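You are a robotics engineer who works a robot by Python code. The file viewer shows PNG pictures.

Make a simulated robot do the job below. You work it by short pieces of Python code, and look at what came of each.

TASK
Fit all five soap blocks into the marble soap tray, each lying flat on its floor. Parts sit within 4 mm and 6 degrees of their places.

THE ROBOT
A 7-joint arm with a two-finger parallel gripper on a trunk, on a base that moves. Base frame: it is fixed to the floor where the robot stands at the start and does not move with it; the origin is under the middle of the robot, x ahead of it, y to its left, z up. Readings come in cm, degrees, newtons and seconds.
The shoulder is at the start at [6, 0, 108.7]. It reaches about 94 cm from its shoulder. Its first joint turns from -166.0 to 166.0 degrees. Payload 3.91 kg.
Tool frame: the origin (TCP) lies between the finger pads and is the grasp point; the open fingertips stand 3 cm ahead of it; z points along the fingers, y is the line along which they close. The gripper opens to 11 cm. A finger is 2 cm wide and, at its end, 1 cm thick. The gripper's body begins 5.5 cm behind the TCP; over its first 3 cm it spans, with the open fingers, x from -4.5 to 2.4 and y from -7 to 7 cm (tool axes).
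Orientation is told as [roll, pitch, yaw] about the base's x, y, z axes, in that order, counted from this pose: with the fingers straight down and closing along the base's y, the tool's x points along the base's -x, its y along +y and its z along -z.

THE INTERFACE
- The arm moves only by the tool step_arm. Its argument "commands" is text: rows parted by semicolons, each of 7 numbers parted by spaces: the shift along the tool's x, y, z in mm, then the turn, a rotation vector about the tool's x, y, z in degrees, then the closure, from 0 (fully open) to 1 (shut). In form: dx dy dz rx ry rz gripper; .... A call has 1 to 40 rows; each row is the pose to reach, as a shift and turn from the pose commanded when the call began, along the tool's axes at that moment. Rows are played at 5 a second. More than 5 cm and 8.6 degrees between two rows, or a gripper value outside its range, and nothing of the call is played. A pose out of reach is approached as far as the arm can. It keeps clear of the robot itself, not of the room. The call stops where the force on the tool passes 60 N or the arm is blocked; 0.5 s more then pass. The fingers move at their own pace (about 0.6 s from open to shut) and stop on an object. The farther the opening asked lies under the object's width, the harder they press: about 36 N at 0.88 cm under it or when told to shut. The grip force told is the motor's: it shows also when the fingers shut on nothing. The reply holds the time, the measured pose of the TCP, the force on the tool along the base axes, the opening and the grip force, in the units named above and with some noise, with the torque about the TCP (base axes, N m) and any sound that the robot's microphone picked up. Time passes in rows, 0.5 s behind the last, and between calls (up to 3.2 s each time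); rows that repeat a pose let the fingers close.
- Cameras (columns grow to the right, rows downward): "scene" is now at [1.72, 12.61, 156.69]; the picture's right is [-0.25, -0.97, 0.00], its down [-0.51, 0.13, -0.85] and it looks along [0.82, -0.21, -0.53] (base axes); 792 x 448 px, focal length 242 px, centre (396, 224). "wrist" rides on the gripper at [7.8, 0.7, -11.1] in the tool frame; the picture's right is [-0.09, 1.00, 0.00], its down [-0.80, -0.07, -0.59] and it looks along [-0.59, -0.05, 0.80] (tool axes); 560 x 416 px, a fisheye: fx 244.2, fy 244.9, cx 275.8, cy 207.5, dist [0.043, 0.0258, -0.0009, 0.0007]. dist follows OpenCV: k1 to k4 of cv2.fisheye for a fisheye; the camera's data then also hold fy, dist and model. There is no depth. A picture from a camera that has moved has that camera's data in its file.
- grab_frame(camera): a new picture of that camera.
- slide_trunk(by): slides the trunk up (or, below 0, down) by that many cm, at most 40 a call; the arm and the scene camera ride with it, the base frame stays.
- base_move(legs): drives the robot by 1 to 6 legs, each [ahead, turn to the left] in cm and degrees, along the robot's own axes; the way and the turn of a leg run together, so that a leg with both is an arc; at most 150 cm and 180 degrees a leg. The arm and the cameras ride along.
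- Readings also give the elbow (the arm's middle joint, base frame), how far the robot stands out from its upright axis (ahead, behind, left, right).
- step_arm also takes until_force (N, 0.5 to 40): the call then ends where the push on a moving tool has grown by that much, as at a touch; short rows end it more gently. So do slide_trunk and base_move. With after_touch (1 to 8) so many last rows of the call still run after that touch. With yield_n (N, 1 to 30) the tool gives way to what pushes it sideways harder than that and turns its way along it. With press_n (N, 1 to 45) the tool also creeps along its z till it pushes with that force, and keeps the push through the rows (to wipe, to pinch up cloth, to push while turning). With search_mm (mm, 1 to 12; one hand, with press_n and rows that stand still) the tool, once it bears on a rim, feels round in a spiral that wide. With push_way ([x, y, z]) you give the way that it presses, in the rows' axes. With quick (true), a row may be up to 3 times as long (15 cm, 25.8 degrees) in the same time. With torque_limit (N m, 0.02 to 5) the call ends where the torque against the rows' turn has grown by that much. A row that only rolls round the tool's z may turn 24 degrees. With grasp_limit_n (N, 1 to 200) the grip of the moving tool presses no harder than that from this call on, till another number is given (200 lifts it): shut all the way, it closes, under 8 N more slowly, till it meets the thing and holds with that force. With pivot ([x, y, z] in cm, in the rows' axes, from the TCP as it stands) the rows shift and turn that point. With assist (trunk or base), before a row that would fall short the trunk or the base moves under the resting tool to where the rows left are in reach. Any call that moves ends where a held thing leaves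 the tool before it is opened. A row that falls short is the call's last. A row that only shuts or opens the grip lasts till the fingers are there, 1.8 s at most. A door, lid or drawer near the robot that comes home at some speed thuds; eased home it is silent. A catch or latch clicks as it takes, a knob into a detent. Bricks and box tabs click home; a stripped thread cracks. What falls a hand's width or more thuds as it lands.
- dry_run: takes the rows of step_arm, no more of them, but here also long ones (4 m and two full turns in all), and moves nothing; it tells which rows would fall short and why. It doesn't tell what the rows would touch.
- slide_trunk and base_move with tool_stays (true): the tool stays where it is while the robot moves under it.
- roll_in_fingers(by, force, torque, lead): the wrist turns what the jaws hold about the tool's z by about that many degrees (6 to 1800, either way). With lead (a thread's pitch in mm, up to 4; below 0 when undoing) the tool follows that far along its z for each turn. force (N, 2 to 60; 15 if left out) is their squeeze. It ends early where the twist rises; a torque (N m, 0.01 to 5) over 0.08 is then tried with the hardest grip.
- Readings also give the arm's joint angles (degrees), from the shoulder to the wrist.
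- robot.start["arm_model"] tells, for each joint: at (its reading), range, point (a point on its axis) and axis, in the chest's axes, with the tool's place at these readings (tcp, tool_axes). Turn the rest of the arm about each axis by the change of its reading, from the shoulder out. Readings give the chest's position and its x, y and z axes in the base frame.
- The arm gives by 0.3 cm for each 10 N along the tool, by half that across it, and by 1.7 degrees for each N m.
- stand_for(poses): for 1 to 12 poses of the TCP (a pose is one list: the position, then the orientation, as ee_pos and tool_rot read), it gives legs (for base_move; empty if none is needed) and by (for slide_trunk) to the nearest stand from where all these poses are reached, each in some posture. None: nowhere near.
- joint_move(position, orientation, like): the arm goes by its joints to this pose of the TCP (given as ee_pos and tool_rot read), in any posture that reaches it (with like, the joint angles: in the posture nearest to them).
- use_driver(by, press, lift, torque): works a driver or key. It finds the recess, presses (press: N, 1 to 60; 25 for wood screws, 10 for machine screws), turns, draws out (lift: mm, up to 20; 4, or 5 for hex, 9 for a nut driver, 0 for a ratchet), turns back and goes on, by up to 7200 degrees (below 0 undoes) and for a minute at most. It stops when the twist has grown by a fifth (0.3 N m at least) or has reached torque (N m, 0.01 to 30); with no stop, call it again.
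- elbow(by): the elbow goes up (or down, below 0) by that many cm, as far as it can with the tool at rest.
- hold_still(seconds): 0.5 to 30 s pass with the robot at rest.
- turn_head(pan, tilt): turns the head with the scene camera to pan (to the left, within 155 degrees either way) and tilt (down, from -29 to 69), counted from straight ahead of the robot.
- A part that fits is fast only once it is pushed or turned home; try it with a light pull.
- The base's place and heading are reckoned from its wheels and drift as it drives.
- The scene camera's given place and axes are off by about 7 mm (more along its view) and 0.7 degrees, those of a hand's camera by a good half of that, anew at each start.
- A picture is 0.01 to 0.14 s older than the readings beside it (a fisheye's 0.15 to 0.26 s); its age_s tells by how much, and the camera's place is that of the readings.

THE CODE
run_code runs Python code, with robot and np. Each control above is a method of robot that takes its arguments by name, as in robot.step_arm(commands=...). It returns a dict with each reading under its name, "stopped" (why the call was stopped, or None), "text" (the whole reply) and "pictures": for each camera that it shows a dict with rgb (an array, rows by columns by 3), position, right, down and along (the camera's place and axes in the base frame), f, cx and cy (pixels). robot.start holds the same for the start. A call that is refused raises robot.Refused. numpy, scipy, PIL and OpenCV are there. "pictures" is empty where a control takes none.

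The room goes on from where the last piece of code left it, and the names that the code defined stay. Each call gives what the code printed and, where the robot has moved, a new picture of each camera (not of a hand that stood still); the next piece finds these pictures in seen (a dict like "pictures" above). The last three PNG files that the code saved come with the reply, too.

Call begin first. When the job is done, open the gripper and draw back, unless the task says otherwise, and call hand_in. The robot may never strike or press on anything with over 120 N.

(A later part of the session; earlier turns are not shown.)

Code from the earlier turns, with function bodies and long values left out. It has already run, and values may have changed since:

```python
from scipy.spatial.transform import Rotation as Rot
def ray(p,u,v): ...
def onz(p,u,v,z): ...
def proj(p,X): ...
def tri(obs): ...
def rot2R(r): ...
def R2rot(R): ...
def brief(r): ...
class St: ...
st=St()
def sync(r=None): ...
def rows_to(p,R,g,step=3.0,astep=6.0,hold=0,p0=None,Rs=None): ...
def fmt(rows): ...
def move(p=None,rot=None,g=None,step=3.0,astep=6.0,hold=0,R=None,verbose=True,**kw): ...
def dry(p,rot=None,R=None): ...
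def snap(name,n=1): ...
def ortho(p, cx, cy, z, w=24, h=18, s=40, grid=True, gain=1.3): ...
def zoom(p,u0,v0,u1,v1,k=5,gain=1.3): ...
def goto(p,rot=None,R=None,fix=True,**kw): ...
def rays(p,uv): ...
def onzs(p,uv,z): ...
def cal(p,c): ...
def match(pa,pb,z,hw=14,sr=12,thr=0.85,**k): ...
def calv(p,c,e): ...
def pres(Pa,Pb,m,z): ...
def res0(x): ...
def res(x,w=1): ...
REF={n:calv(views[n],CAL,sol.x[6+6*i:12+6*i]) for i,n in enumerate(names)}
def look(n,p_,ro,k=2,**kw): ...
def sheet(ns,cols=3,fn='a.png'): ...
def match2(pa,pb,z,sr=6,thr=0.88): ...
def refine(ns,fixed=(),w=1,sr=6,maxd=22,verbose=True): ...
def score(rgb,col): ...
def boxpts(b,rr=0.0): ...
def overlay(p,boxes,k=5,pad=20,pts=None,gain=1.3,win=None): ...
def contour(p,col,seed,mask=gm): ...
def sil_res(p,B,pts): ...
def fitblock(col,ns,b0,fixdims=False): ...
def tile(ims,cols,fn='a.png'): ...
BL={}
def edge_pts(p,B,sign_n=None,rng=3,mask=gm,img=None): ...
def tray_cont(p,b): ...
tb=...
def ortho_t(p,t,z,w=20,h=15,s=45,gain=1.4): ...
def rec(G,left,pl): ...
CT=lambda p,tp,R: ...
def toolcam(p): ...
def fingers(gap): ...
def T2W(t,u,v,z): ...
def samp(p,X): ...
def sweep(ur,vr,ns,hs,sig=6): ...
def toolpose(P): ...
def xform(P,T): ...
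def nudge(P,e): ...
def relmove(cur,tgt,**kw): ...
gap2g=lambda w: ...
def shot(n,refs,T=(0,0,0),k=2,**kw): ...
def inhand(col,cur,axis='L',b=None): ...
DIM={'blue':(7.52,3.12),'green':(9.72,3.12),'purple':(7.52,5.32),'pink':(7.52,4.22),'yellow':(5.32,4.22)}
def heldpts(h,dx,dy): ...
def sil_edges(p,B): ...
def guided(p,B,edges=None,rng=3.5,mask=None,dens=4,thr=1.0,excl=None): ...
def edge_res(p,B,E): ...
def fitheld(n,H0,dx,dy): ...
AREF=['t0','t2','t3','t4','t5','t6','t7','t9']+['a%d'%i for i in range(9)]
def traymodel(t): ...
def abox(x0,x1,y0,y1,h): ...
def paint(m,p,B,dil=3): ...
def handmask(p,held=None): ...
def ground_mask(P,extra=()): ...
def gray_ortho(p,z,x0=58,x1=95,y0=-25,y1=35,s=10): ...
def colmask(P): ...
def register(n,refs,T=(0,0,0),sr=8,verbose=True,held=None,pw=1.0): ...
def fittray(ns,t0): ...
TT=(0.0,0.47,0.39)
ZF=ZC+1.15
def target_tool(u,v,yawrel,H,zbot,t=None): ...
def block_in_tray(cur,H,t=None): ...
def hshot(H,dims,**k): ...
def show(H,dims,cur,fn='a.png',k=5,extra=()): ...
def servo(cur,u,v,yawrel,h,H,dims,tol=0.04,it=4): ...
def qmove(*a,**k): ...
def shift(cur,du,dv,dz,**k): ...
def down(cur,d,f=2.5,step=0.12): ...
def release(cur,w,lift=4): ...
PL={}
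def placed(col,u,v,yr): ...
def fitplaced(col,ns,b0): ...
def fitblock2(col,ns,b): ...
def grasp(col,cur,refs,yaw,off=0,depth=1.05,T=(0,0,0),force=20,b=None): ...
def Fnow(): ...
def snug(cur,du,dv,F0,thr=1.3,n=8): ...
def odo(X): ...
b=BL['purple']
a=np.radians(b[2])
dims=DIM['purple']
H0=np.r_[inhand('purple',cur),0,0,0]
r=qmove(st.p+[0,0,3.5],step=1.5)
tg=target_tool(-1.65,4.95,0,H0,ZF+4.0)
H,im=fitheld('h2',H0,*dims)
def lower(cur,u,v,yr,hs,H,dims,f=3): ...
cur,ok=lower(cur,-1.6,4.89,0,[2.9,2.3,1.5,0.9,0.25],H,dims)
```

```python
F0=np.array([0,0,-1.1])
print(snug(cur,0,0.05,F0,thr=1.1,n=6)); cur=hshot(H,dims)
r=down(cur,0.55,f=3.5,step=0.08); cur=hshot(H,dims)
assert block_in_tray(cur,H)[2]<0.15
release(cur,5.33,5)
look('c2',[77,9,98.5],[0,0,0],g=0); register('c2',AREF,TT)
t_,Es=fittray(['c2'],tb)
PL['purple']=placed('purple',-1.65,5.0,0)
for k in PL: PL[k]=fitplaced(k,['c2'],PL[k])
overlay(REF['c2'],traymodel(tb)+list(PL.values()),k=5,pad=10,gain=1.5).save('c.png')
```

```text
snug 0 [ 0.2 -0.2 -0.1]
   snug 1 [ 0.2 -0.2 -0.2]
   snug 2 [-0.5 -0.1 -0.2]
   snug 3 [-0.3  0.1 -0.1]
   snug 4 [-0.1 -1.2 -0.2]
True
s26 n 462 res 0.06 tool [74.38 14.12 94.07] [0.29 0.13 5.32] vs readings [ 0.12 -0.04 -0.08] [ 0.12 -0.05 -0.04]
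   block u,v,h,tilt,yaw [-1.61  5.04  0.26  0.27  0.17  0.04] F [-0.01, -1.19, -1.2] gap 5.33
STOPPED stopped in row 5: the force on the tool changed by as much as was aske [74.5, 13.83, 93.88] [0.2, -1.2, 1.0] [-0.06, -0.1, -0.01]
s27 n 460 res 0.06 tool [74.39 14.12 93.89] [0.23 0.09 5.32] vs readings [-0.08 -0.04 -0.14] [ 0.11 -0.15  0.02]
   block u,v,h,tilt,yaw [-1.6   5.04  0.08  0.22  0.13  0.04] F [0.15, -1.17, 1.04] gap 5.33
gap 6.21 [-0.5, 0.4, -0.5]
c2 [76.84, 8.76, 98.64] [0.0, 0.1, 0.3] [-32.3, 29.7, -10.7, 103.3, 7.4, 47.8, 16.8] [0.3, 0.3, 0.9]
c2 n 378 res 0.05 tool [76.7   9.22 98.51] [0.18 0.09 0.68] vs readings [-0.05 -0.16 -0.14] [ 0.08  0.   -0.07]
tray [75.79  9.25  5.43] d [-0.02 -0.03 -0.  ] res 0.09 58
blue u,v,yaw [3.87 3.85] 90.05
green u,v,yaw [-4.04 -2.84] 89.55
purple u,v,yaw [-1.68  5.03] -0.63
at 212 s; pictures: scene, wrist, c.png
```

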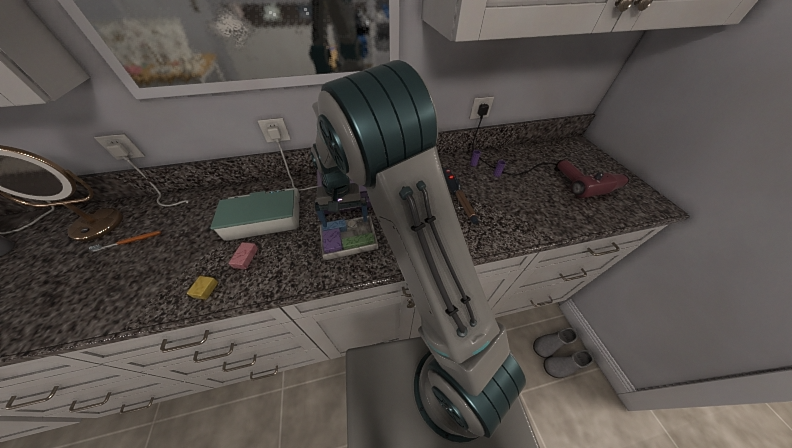

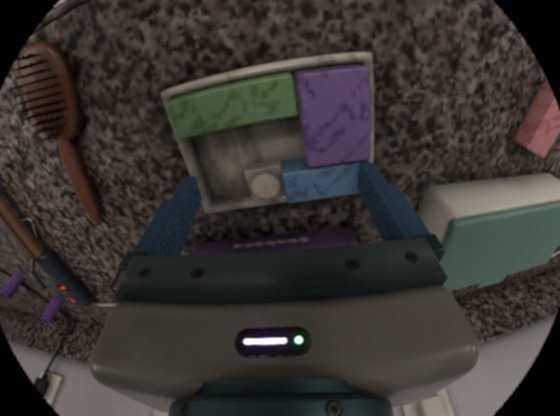

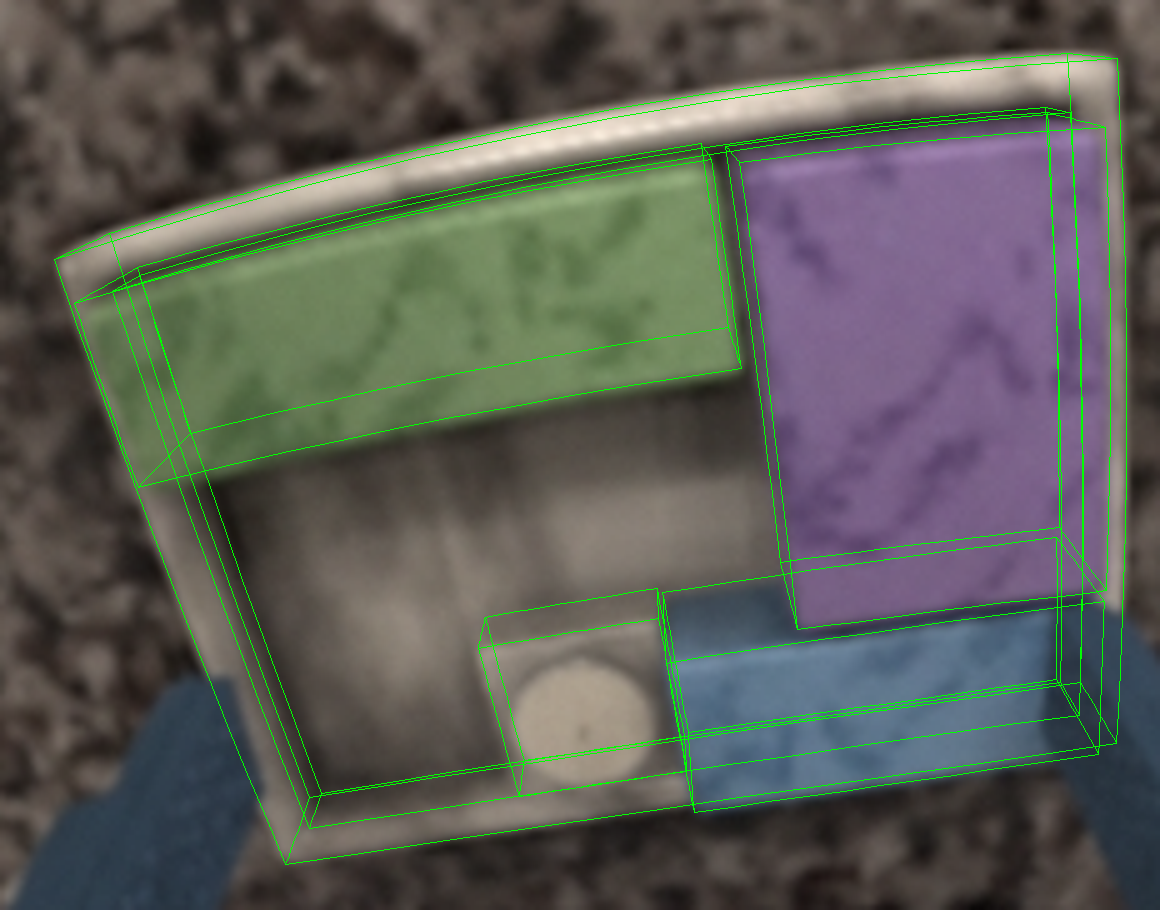

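```python
b=BL['pink']; a=np.radians(b[2])
qmove([72,30,99],[0,0,-15],g=gap2g(7))
look('pk0',odo([b[0]-0.6*np.cos(a),b[1]-0.6*np.sin(a),95.6]),[0,0,b[2]-TT[2]])
cur=register('pk0',AREF,TT)
overlay(REF['pk0'],[b],k=6,pad=30,gain=1.6).save('c.png')
```

```text
pk0 [73.29, 40.44, 95.74] [-0.1, 0.3, -16.9] [-56.2, 55.6, -10.7, 59.2, 9.9, 66.1, 62.1] [0.0, 0.1, -0.3]
pk0 n 958 res 0.04 tool [73.07 40.69 95.63] [ -0.01   0.19 -16.6 ] vs readings [ 0.07 -0.13 -0.04] [ 0.14 -0.02 -0.15]
at 216 s; pictures: scene, wrist, c.png
```

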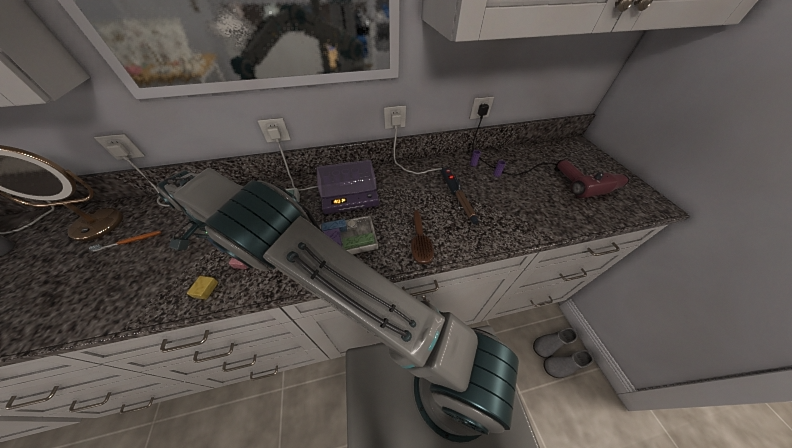

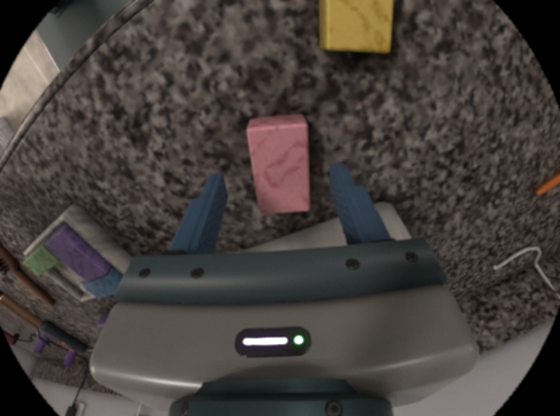

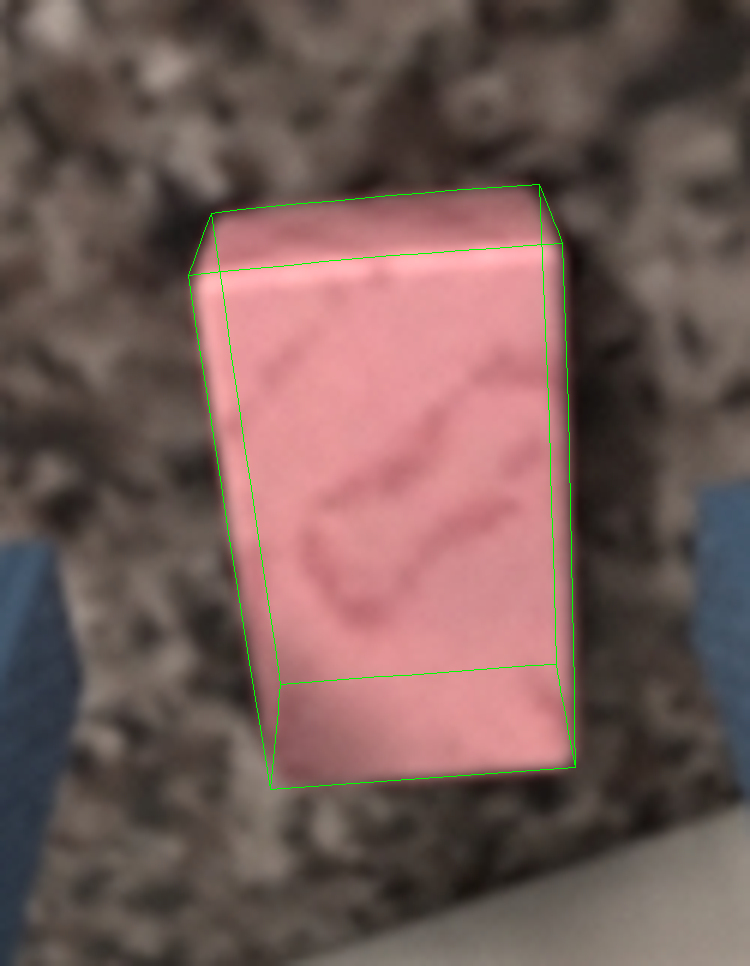

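```python
cur=grasp('pink',cur,AREF,BL['pink'][2],off=-0.6,T=TT,force=24); dims=DIM['pink']
H0=np.r_[inhand('pink',cur),0,0,0]; H0[1]=0.05; print(H0)
assert abs(st.last['finger_gap']-4.25)<0.3
r=qmove(st.p+[0,0,2],step=0.7); r=qmove(st.p+[-1,0,4.5],step=1.5); print(r['finger_gap'])
tg=target_tool(1.6,-5.5,0,H0,ZF+4.0)
qmove(odo(tg[0])+[0,0,1.5],[0,0,tb[2]-TT[2]],step=2.5)
look('h3',odo(tg[0]),[0,0,tb[2]-TT[2]],step=1.0)
H,im=fitheld('h3',H0,*dims)
cur=hshot(H,dims); t_,Es=fittray([st.n],tb)
im.save('c.png'); show(H,dims,cur,'d.png',extra=PL.values())
```

```text
pink_pre n 847 res 0.04 tool [73.01 41.01 92.74] [  0.04   0.19 -16.59] vs readings [ 0.02 -0.13  0.05] [ 0.13 -0.14 -0.11]
err [-0.01  0.1  -0.01]
gap 4.2 21.0 [0.0, 0.3, 0.6]
pink_closed n 921 res 0.04 tool [72.98 41.   92.77] [  0.05  -0.02 -16.55] vs readings [ 0.06 -0.06 -0.16] [ 0.15 -0.04  0.01]
[-0.66335166  0.05        3.34170507  0.          0.          0.        ]
4.2
h3 [77.1, 3.15, 98.01] [0.0, 0.1, 5.2] [-25.3, 28.3, -9.4, 106.8, 6.3, 45.4, 6.6] [-0.5, 0.7, -1.4]
held [-0.7   0.03  3.4   0.    0.11 -0.  ] res 0.29 50
s28 n 267 res 0.07 tool [77.18  3.68 97.99] [ 0.06 -0.02  5.5 ] vs readings [ 0.02 -0.1  -0.05] [ 0.04 -0.03 -0.06]
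   block u,v,h,tilt,yaw [ 1.53 -5.67  4.01  0.05  0.09  0.07] F [-0.16, 0.07, -0.65] gap 4.2
tray [75.79  9.25  5.43] d [-0.02 -0.02 -0.01] res 0.12 44
at 228 s; pictures: scene, wrist, c.png, d.png
```

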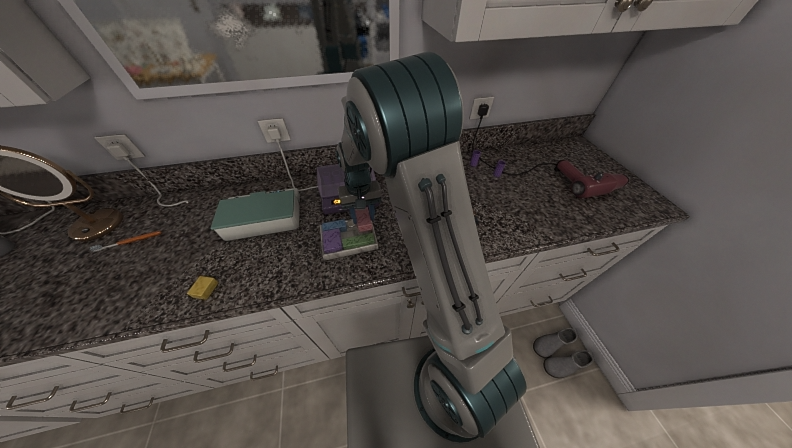

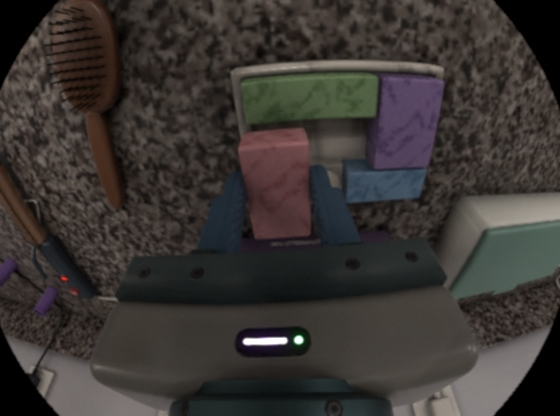

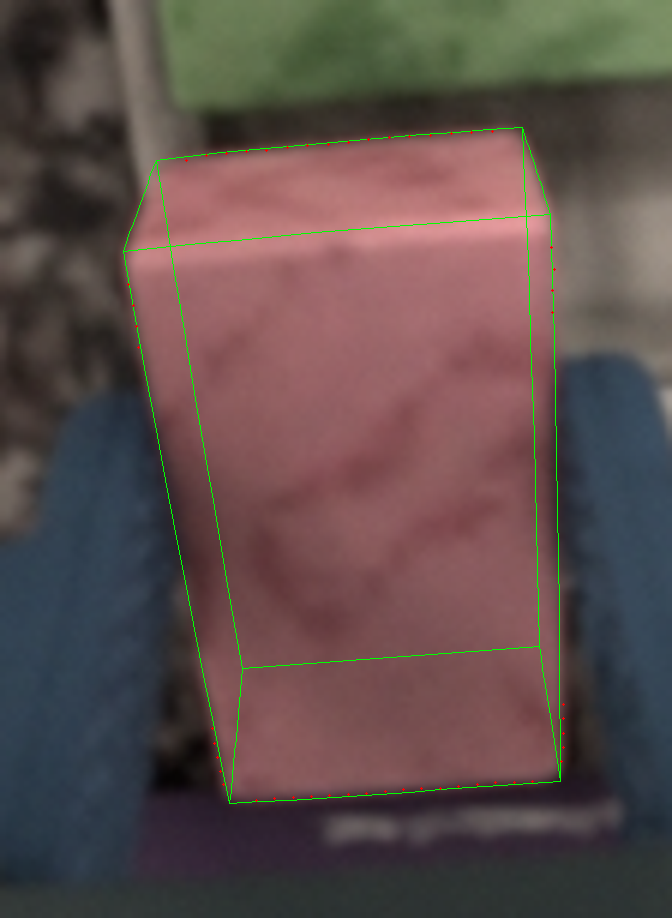

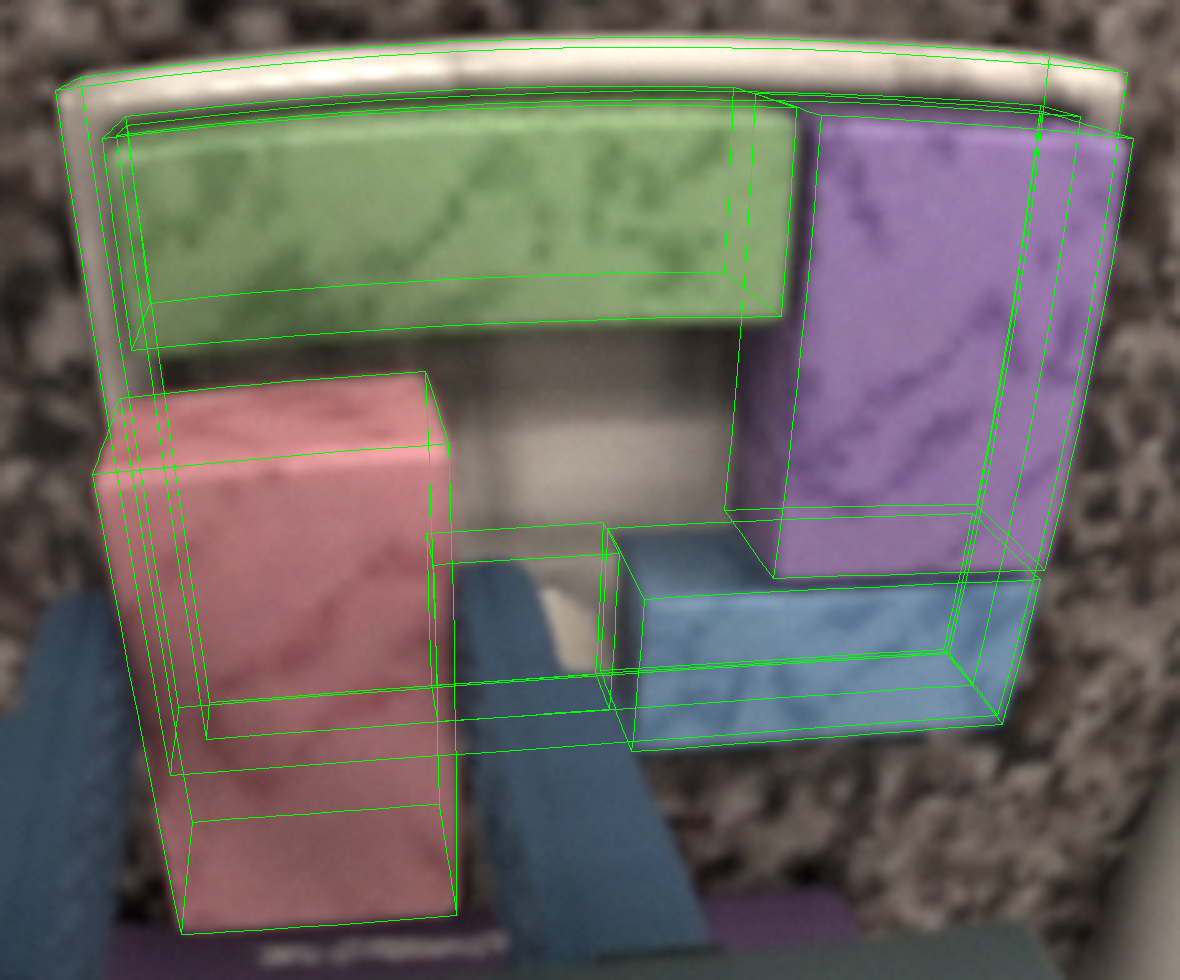

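```python
H[1]=0.045; H[2]=3.37
cur=servo(cur,1.54,-5.51,0,3.15,H,dims,tol=0.06,it=3)
cur,ok=lower(cur,1.54,-5.51,0,[2.9,2.3,1.55,1.4,0.9,0.25],H,dims)
show(H,dims,cur,'d.png',extra=PL.values())
```

```text
s29 n 242 res 0.08 tool [77.23  3.74 97.08] [ 0.07 -0.02  5.5 ] vs readings [ 0.01 -0.11  0.01] [ 0.04 -0.09 -0.05]
   block u,v,h,tilt,yaw [ 1.59 -5.59  3.14  0.07  0.09  0.07] F [-0.15, 0.1, -1.16] gap 4.2
s30 n 242 res 0.07 tool [77.15  3.88 97.04] [ 0.06 -0.03  5.51] vs readings [-0.05 -0.14 -0.1 ] [ 0.14 -0.08 -0.03]
   block u,v,h,tilt,yaw [ 1.52 -5.44  3.1   0.06  0.08  0.08] F [0.24, 0.36, -1.46] gap 4.2
s31 n 245 res 0.07 tool [77.14  3.79 97.1 ] [ 0.06 -0.03  5.5 ] vs readings [-0.06 -0.03 -0.05] [ 0.08 -0.05  0.04]
   block u,v,h,tilt,yaw [ 1.51 -5.54  3.15  0.06  0.07  0.07] F [-0.35, -0.04, -0.99] gap 4.2
s32 n 237 res 0.07 tool [77.21  3.92 96.87] [ 0.07 -0.02  5.5 ] vs readings [-0.01 -0.13 -0.01] [-0.01 -0.11 -0.01]
   block u,v,h,tilt,yaw [ 1.59 -5.41  2.92  0.07  0.08  0.08] F [-0.01, -0.23, -0.95] gap 4.2
s33 n 241 res 0.08 tool [77.14  3.76 96.19] [ 0.07 -0.02  5.5 ] vs readings [-0.1  -0.06 -0.07] [ 0.08 -0.08 -0.12]
   block u,v,h,tilt,yaw [ 1.5  -5.56  2.24  0.07  0.09  0.07] F [-0.21, 0.14, -0.83] gap 4.2
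s34 n 232 res 0.08 tool [77.26  3.79 95.55] [ 0.07 -0.02  5.5 ] vs readings [-0.07 -0.09 -0.04] [ 0.13 -0.06 -0.03]
   block u,v,h,tilt,yaw [ 1.62 -5.54  1.61  0.07  0.09  0.07] F [0.33, 0.31, -0.79] gap 4.2
s35 n 232 res 0.08 tool [77.13  3.73 95.32] [ 0.08 -0.04  5.49] vs readings [-0.01 -0.18 -0.04] [ 0.14 -0.03 -0.04]
   block u,v,h,tilt,yaw [ 1.49 -5.59  1.38  0.08  0.06  0.06] F [-0.13, -0.14, -0.89] gap 4.2
s36 n 227 res 0.08 tool [77.16  3.83 94.82] [ 0.09 -0.02  5.5 ] vs readings [-0.03 -0.09 -0.03] [ 0.   -0.07 -0.04]
   block u,v,h,tilt,yaw [ 1.53 -5.49  0.88  0.08  0.08  0.07] F [-0.07, -0.1, -1.04] gap 4.2
s37 n 214 res 0.08 tool [77.21  3.88 94.26] [ 0.08 -0.03  5.5 ] vs readings [-0.16 -0.19 -0.06] [ 0.14 -0.11 -0.05]
   block u,v,h,tilt,yaw [ 1.58 -5.45  0.31  0.08  0.08  0.07] F [-0.16, 0.2, -1.05] gap 4.2
at 243 s; pictures: scene, wrist, d.png
```

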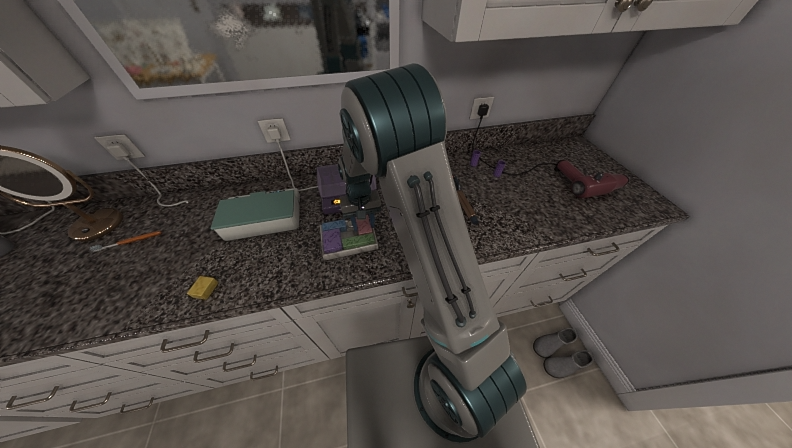

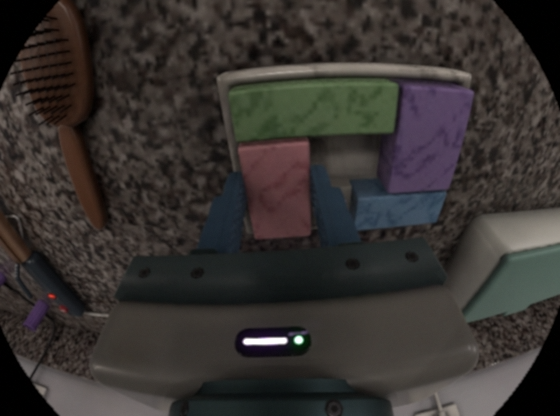

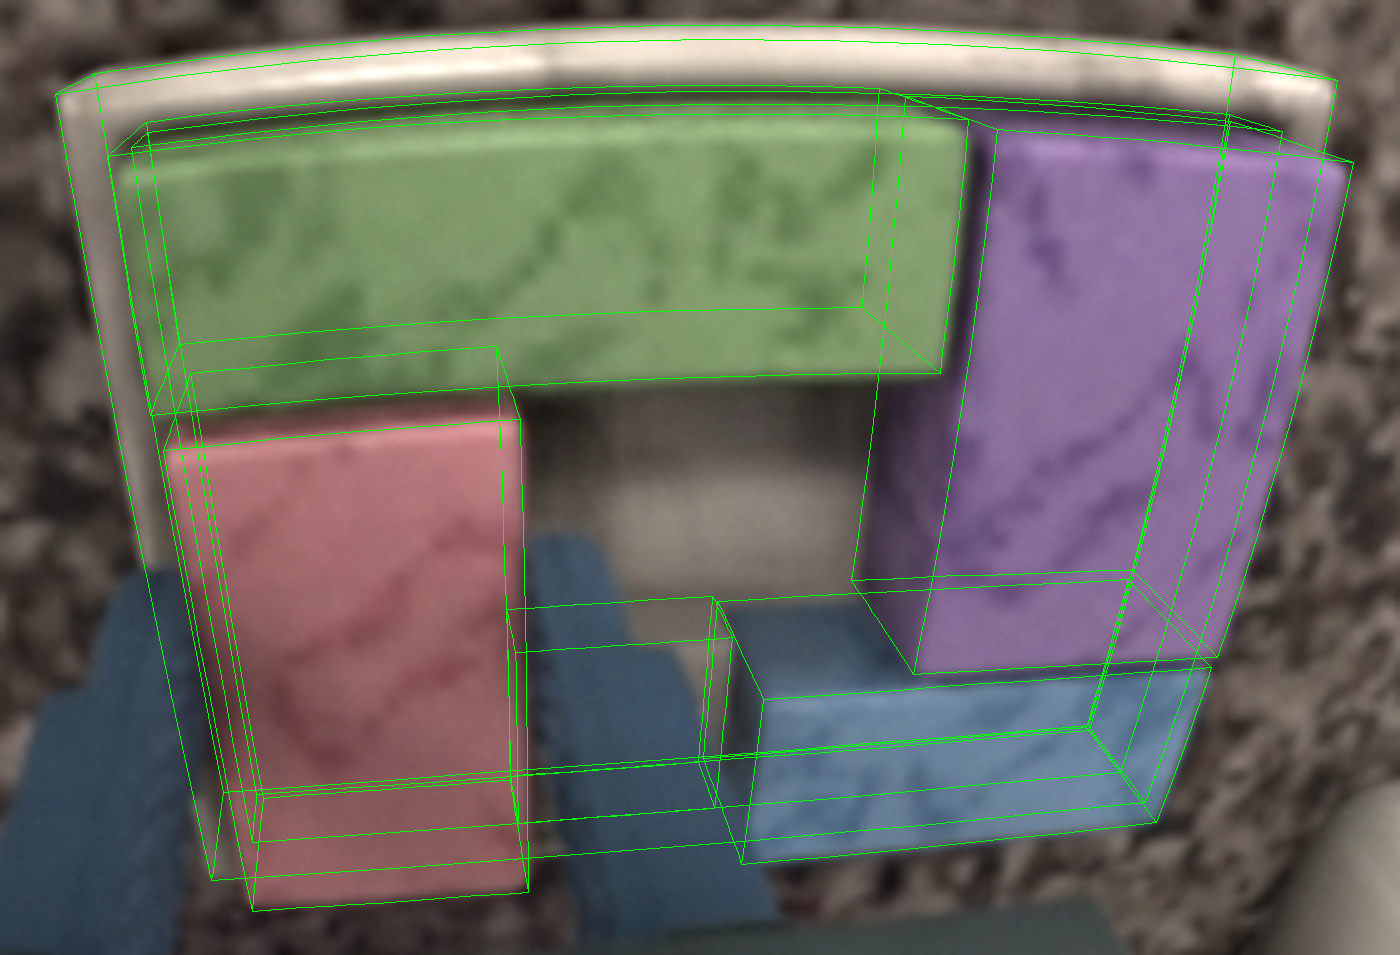

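```python
F0=np.array([0,0,-1.0])
shift(cur,0.04,-0.04,0,step=0.2)
print(snug(cur,0,-0.04,F0,thr=1.0,n=4)); cur=hshot(H,dims)
r=down(cur,0.6,f=3.5,step=0.08); cur=hshot(H,dims)
assert block_in_tray(cur,H)[2]<0.15
release(cur,4.2,5)
look('c3',[77,9,98.5],[0,0,0],g=0); register('c3',AREF,TT)
look('c4',[81,9,98.5],[0,0,0],g=0); register('c4',AREF,TT)
t_,Es=fittray(['c3','c4'],tb)
PL['pink']=placed('pink',1.6,-5.58,0)
for k in PL: PL[k]=fitplaced(k,['c3','c4'],PL[k])
ortho_t(REF['c4'],tb,ZF+2.7,s=60).save('c.png')
```

```text
snug 0 [-0.1 -0.2  0.4]
   snug 1 [-0.   0.1 -0.2]
   snug 2 [0.4 1.3 0. ]
True
s38 n 224 res 0.08 tool [77.19  3.76 94.28] [ 0.18 -0.04  5.48] vs readings [ 0.01 -0.09  0.03] [ 0.06 -0.07 -0.04]
   block u,v,h,tilt,yaw [ 1.55 -5.56  0.33  0.17  0.07  0.05] F [0.16, 1.11, -1.35] gap 4.2
STOPPED stopped in row 6: the force on the tool changed by as much as was aske [77.24, 3.34, 94.03] [-0.8, 0.3, -0.2] [-0.02, 0.03, -0.02]
s39 n 226 res 0.09 tool [77.17  3.76 94.  ] [ 0.06 -0.11  5.47] vs readings [-0.01 -0.07  0.03] [ 0.12 -0.12  0.06]
   block u,v,h,tilt,yaw [ 1.54 -5.56  0.06  0.06  0.    0.04] F [0.0, 0.06, 0.49] gap 4.2
gap 5.12 [-0.7, -0.5, 0.2]
c3 [76.92, 9.18, 98.65] [-0.2, 0.1, -0.2] [-31.7, 30.0, -9.6, 102.6, 6.2, 48.1, 18.6] [-0.5, 0.6, -0.1]
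c3 n 355 res 0.05 tool [76.93  9.5  98.66] [-0.18  0.01  0.07] vs readings [ 0.02 -0.11 -0.1 ] [-0.03 -0.01 -0.04]
c4 [81.06, 9.07, 98.37] [-0.2, 0.1, -0.2] [-29.2, 34.9, -9.3, 94.3, 6.6, 51.5, 16.8] [0.3, -0.1, 1.1]
c4 n 220 res 0.06 tool [80.97  9.43 98.38] [-0.18  0.04  0.16] vs readings [-0.05 -0.15 -0.07] [ 0.02 -0.07  0.01]
tray [75.78  9.24  5.41] d [-0.03 -0.03 -0.02] res 0.13 94
blue u,v,yaw [3.88 3.86] 89.83
green u,v,yaw [-4.06 -2.83] 89.07
purple u,v,yaw [-1.65  5.01] -0.12
pink u,v,yaw [ 1.5  -5.52] 0.07
at 255 s; pictures: scene, wrist, c.png
```

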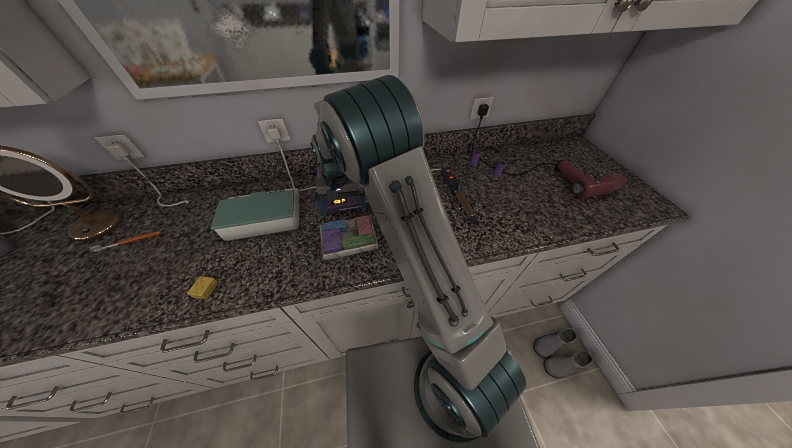

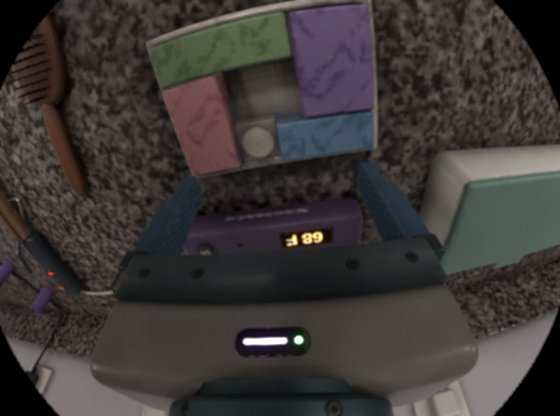

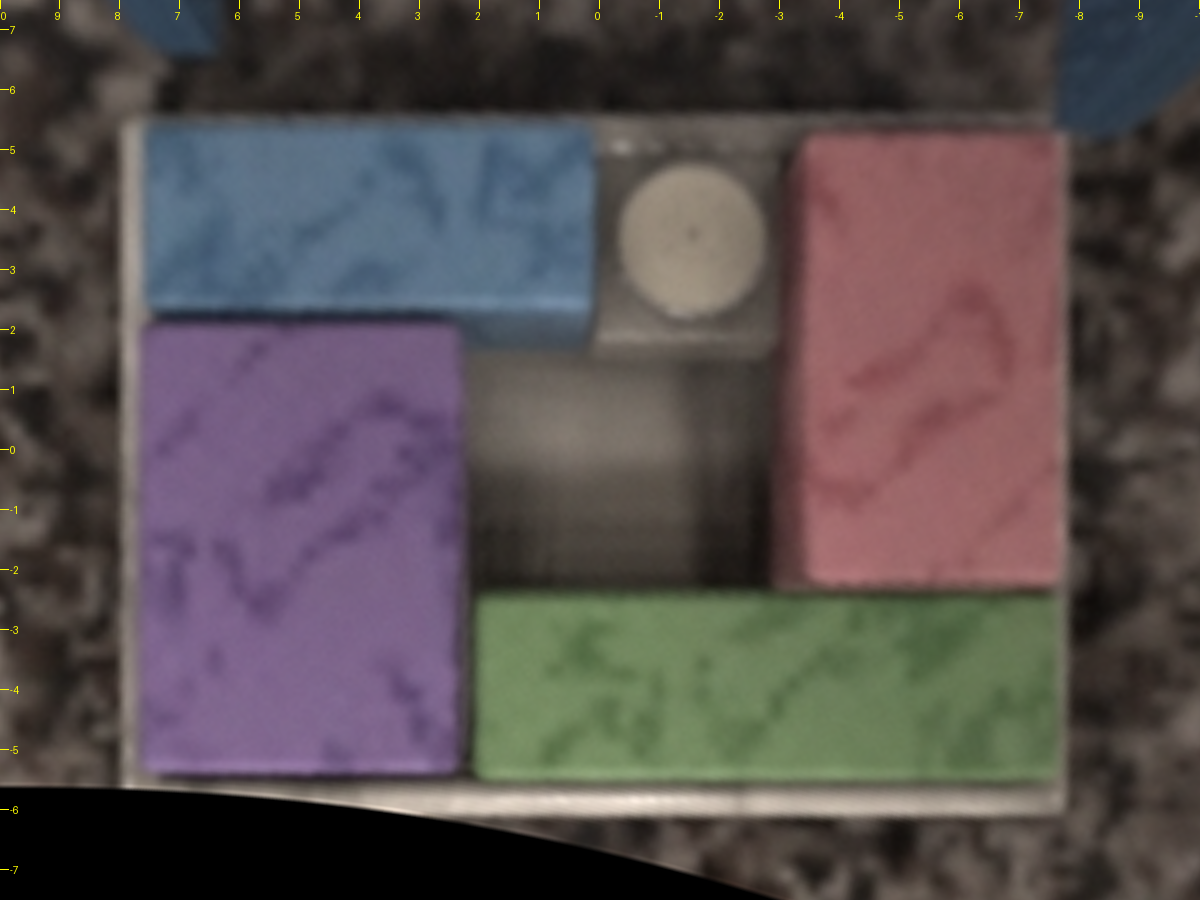

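```python
b=BL['yellow']
qmove([68,35,99.5],[0,0,-15],g=gap2g(7))
look('py0',odo([b[0],b[1],95.6]),[0,0,b[2]-TT[2]])
cur=register('py0',AREF,TT)
overlay(REF['py0'],[b],k=6,pad=30,gain=1.3).save('c.png')
```

```text
py0 [65.14, 49.26, 95.36] [-0.2, 0.3, -19.5] [-64.8, 61.6, -9.4, 47.6, 9.1, 71.6, 76.0] [0.7, -0.6, -1.1]
py0 n 732 res 0.04 tool [64.78 49.58 95.45] [ -0.12   0.27 -19.23] vs readings [ 0.07 -0.11  0.01] [ 0.07 -0.09  0.01]
at 259 s; pictures: scene, wrist, c.png
```

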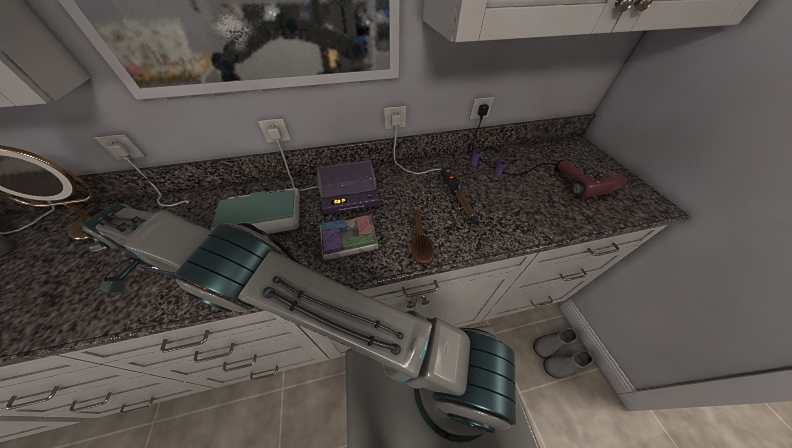

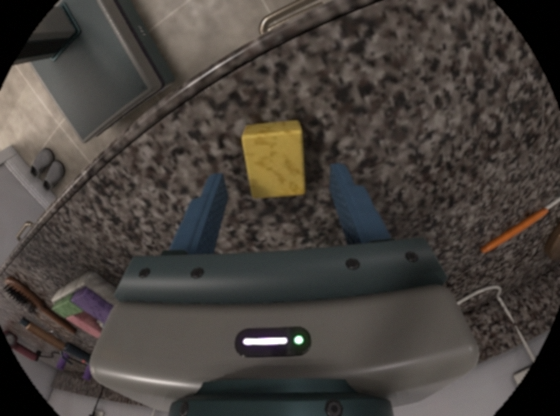

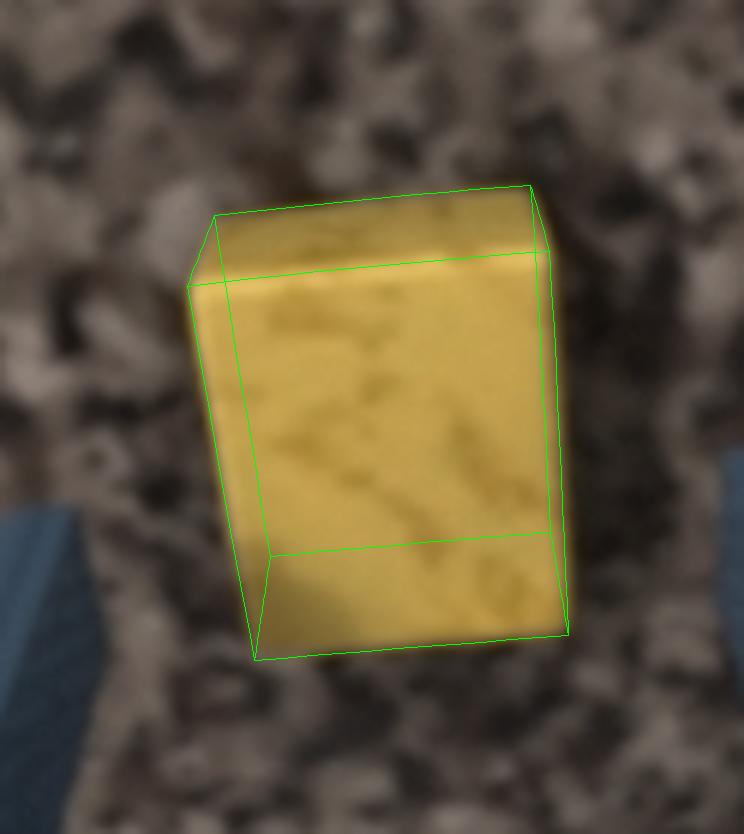

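```python
cur=grasp('yellow',cur,AREF,BL['yellow'][2],depth=0.65,T=TT,force=18); dims=DIM['yellow']
H0=np.r_[inhand('yellow',cur),0,0,0]; H0[1]=0.05; print(H0)
assert abs(st.last['finger_gap']-4.25)<0.3
r=qmove(st.p+[0,0,1.5],step=0.5,hold=3); print(r['finger_gap'])
p=snap('hy',2); p['rd']=r
H,im=fitheld('hy',H0,*dims); im.save('c.png')
```

```text
yellow_pre n 601 res 0.04 tool [64.6  49.45 93.12] [ -0.07  -0.19 -18.68] vs readings [ 0.04 -0.14 -0.16] [ 0.06  0.03 -0.04]
err [ 0.08 -0.04 -0.03]
gap 4.21 18.1 [0.5, 0.3, -0.2]
yellow_closed n 713 res 0.04 tool [64.58 49.45 93.14] [ -0.14  -0.21 -18.67] vs readings [ 0.05 -0.13 -0.16] [ 0.06  0.02 -0.03]
[0.08723769 0.05       3.71211082 0.         0.         0.        ]
4.21
held [ 0.03  0.04  3.8   0.01  0.02 -0.15] res 0.33 37
at 267 s; pictures: scene, wrist, c.png
```

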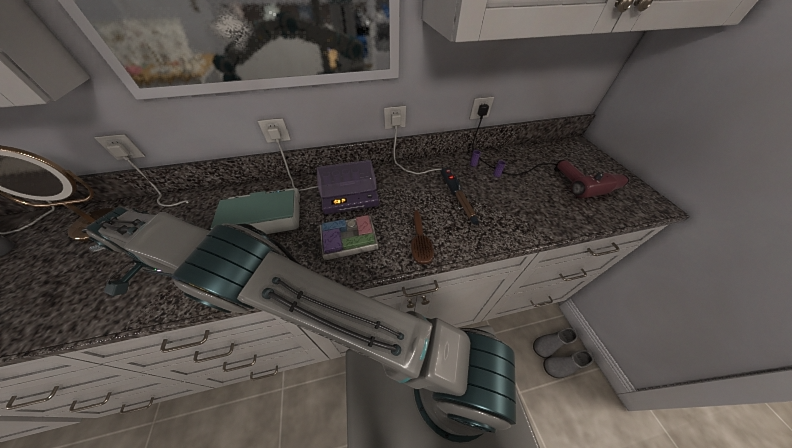

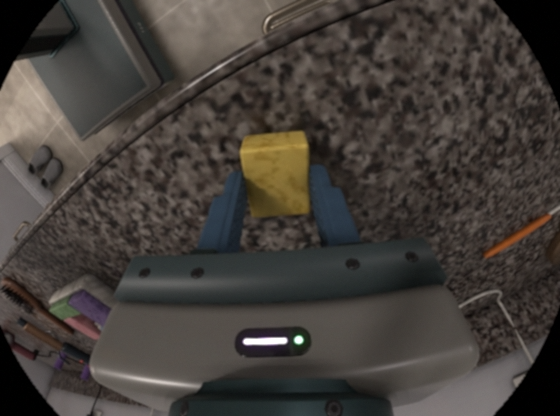

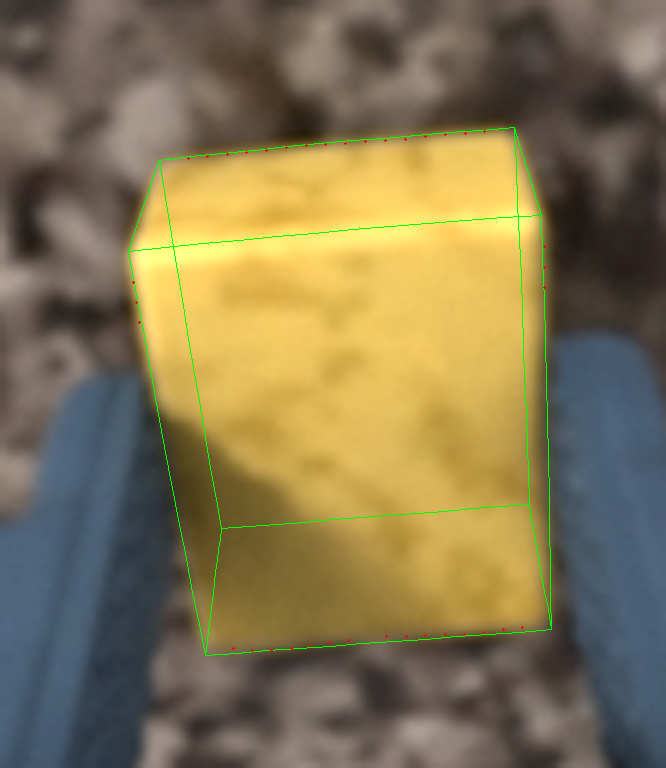

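```python
r=qmove(st.p+[1,-2,5],step=1.2)
tg=target_tool(-0.1,-0.55,90,H0,ZF+4.0)
qmove([70,25,100],[0,0,40],step=1.5,astep=4)
qmove(odo(tg[0])+[0,0,1.5],[0,0,90+tb[2]-TT[2]],step=1.5,astep=4)
look('h4',odo(tg[0]),[0,0,90+tb[2]-TT[2]],step=1.0)
H,im=fitheld('h4',H0,*dims)
cur=hshot(H,dims); t_,Es=fittray([st.n],tb)
im.save('c.png'); show(H,dims,cur,'d.png',extra=PL.values())
```

```text
h4 [75.94, 8.34, 98.41] [0.1, 0.2, 94.8] [-14.6, 29.1, 12.1, 105.4, -8.3, 46.5, -64.6] [0.4, -0.9, -0.5]
held [ 0.    0.08  3.87  0.01  0.01 -0.14] res 0.22 38
s40 n 309 res 0.09 tool [75.86  8.84 98.37] [ 0.16 -0.01 94.99] vs readings [-0.13  0.07 -0.03] [ 0.08 -0.19 -0.11]
   block u,v,h,tilt,yaw [-0.09 -0.44  3.92  0.16 -0.01 89.7 ] F [0.36, 0.26, -0.74] gap 4.21
tray [75.88  9.24  5.35] d [ 0.07 -0.03 -0.08] res 0.08 44
at 276 s; pictures: scene, wrist, c.png, d.png
```

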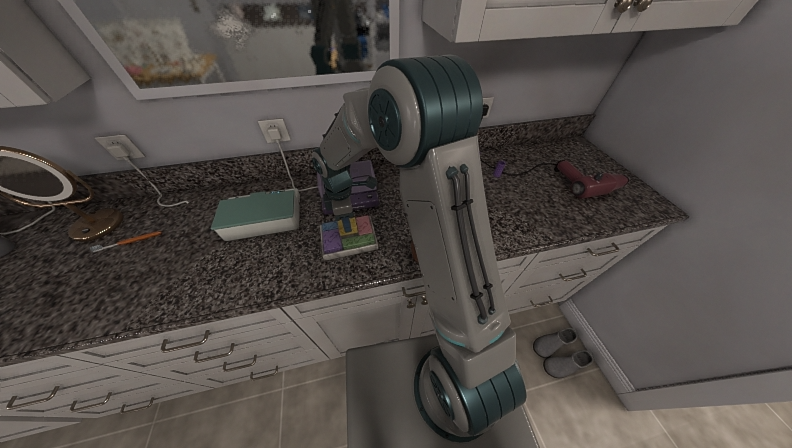

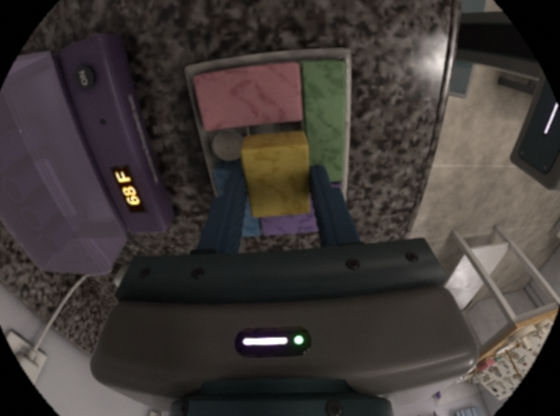

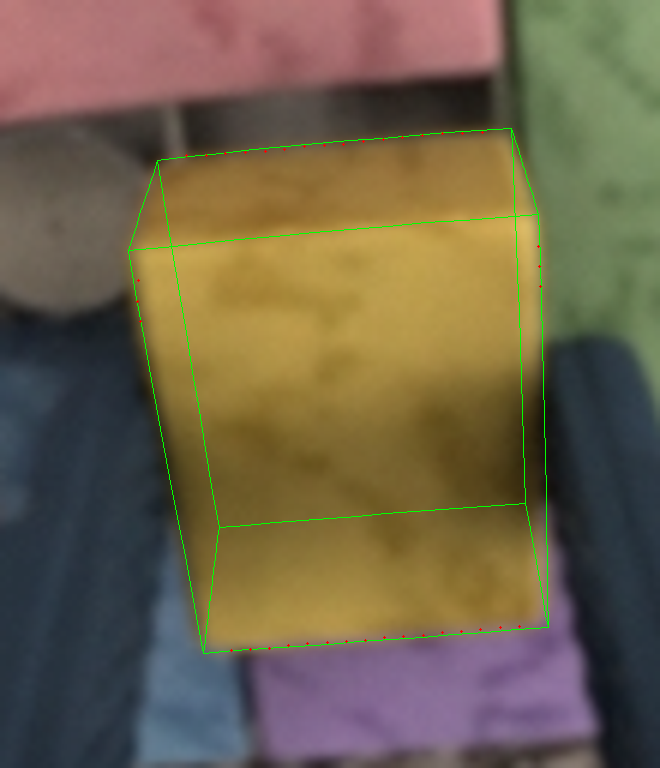

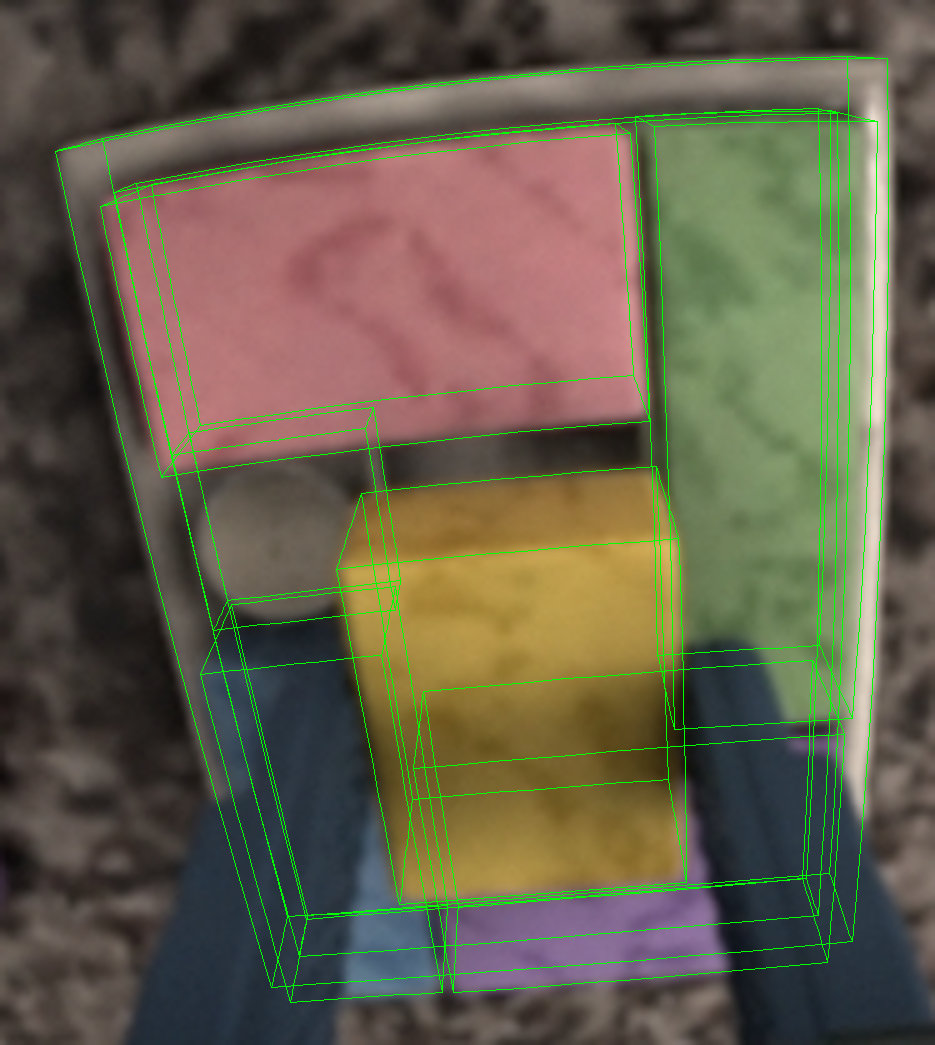

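```python
H[:3]=[0.05,0.055,3.76]
cur=servo(cur,-0.08,-0.55,90,3.15,H,dims,tol=0.07,it=3)
cur,ok=lower(cur,-0.08,-0.55,90,[2.9,2.3,1.55,1.05,0.78],H,dims)
show(H,dims,cur,'d.png',extra=PL.values())
```

```text
s41 n 271 res 0.08 tool [75.84  8.64 97.45] [ 0.24 -0.01 95.52] vs readings [-0.   -0.16 -0.09] [ 0.09 -0.12 -0.04]
   block u,v,h,tilt,yaw [-0.1  -0.68  3.11  0.23 -0.   90.23] F [-0.14, -0.09, -0.86] gap 4.21
s42 n 277 res 0.07 tool [75.78  8.82 97.49] [-0.06  0.07 95.22] vs readings [ 0.07  0.08 -0.01] [ 0.11 -0.24 -0.07]
   block u,v,h,tilt,yaw [-0.12 -0.5   3.16 -0.06  0.08 89.93] F [-0.18, -0.16, -0.7] gap 4.21
s43 n 275 res 0.08 tool [75.81  8.86 97.18] [-0.05  0.07 95.22] vs readings [ 0.03 -0.11 -0.11] [ 0.05 -0.18 -0.06]
   block u,v,h,tilt,yaw [-0.09 -0.47  2.84 -0.06  0.08 89.93] F [-0.12, -0.06, -0.51] gap 4.21
s44 n 258 res 0.08 tool [75.8   8.71 96.67] [-0.01  0.11 95.23] vs readings [ 0.02  0.01 -0.08] [ 0.17 -0.14 -0.04]
   block u,v,h,tilt,yaw [-0.11 -0.62  2.33 -0.02  0.12 89.94] F [-0.15, 0.08, -0.38] gap 4.21
s45 n 231 res 0.07 tool [75.88  8.82 95.92] [ 0.05  0.12 95.26] vs readings [-0.02 -0.04  0.02] [ 0.18 -0.16 -0.07]
   block u,v,h,tilt,yaw [-0.03 -0.52  1.58  0.05  0.13 89.96] F [-0.36, 0.48, -0.58] gap 4.21
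s46 n 233 res 0.08 tool [75.89  8.76 95.34] [ 0.06  0.11 95.26] vs readings [-0.03  0.12  0.02] [ 0.25 -0.14 -0.1 ]
   block u,v,h,tilt,yaw [-0.03 -0.57  1.    0.06  0.12 89.97] F [-0.19, 0.13, -0.61] gap 4.21
s47 n 218 res 0.07 tool [75.8   8.82 95.12] [ 0.04  0.11 95.27] vs readings [-0.06  0.02 -0.08] [ 0.24 -0.16 -0.03]
   block u,v,h,tilt,yaw [-0.11 -0.51  0.79  0.03  0.12 89.98] F [-0.02, 0.25, -0.67] gap 4.21
at 287 s; pictures: scene, wrist, d.png
```

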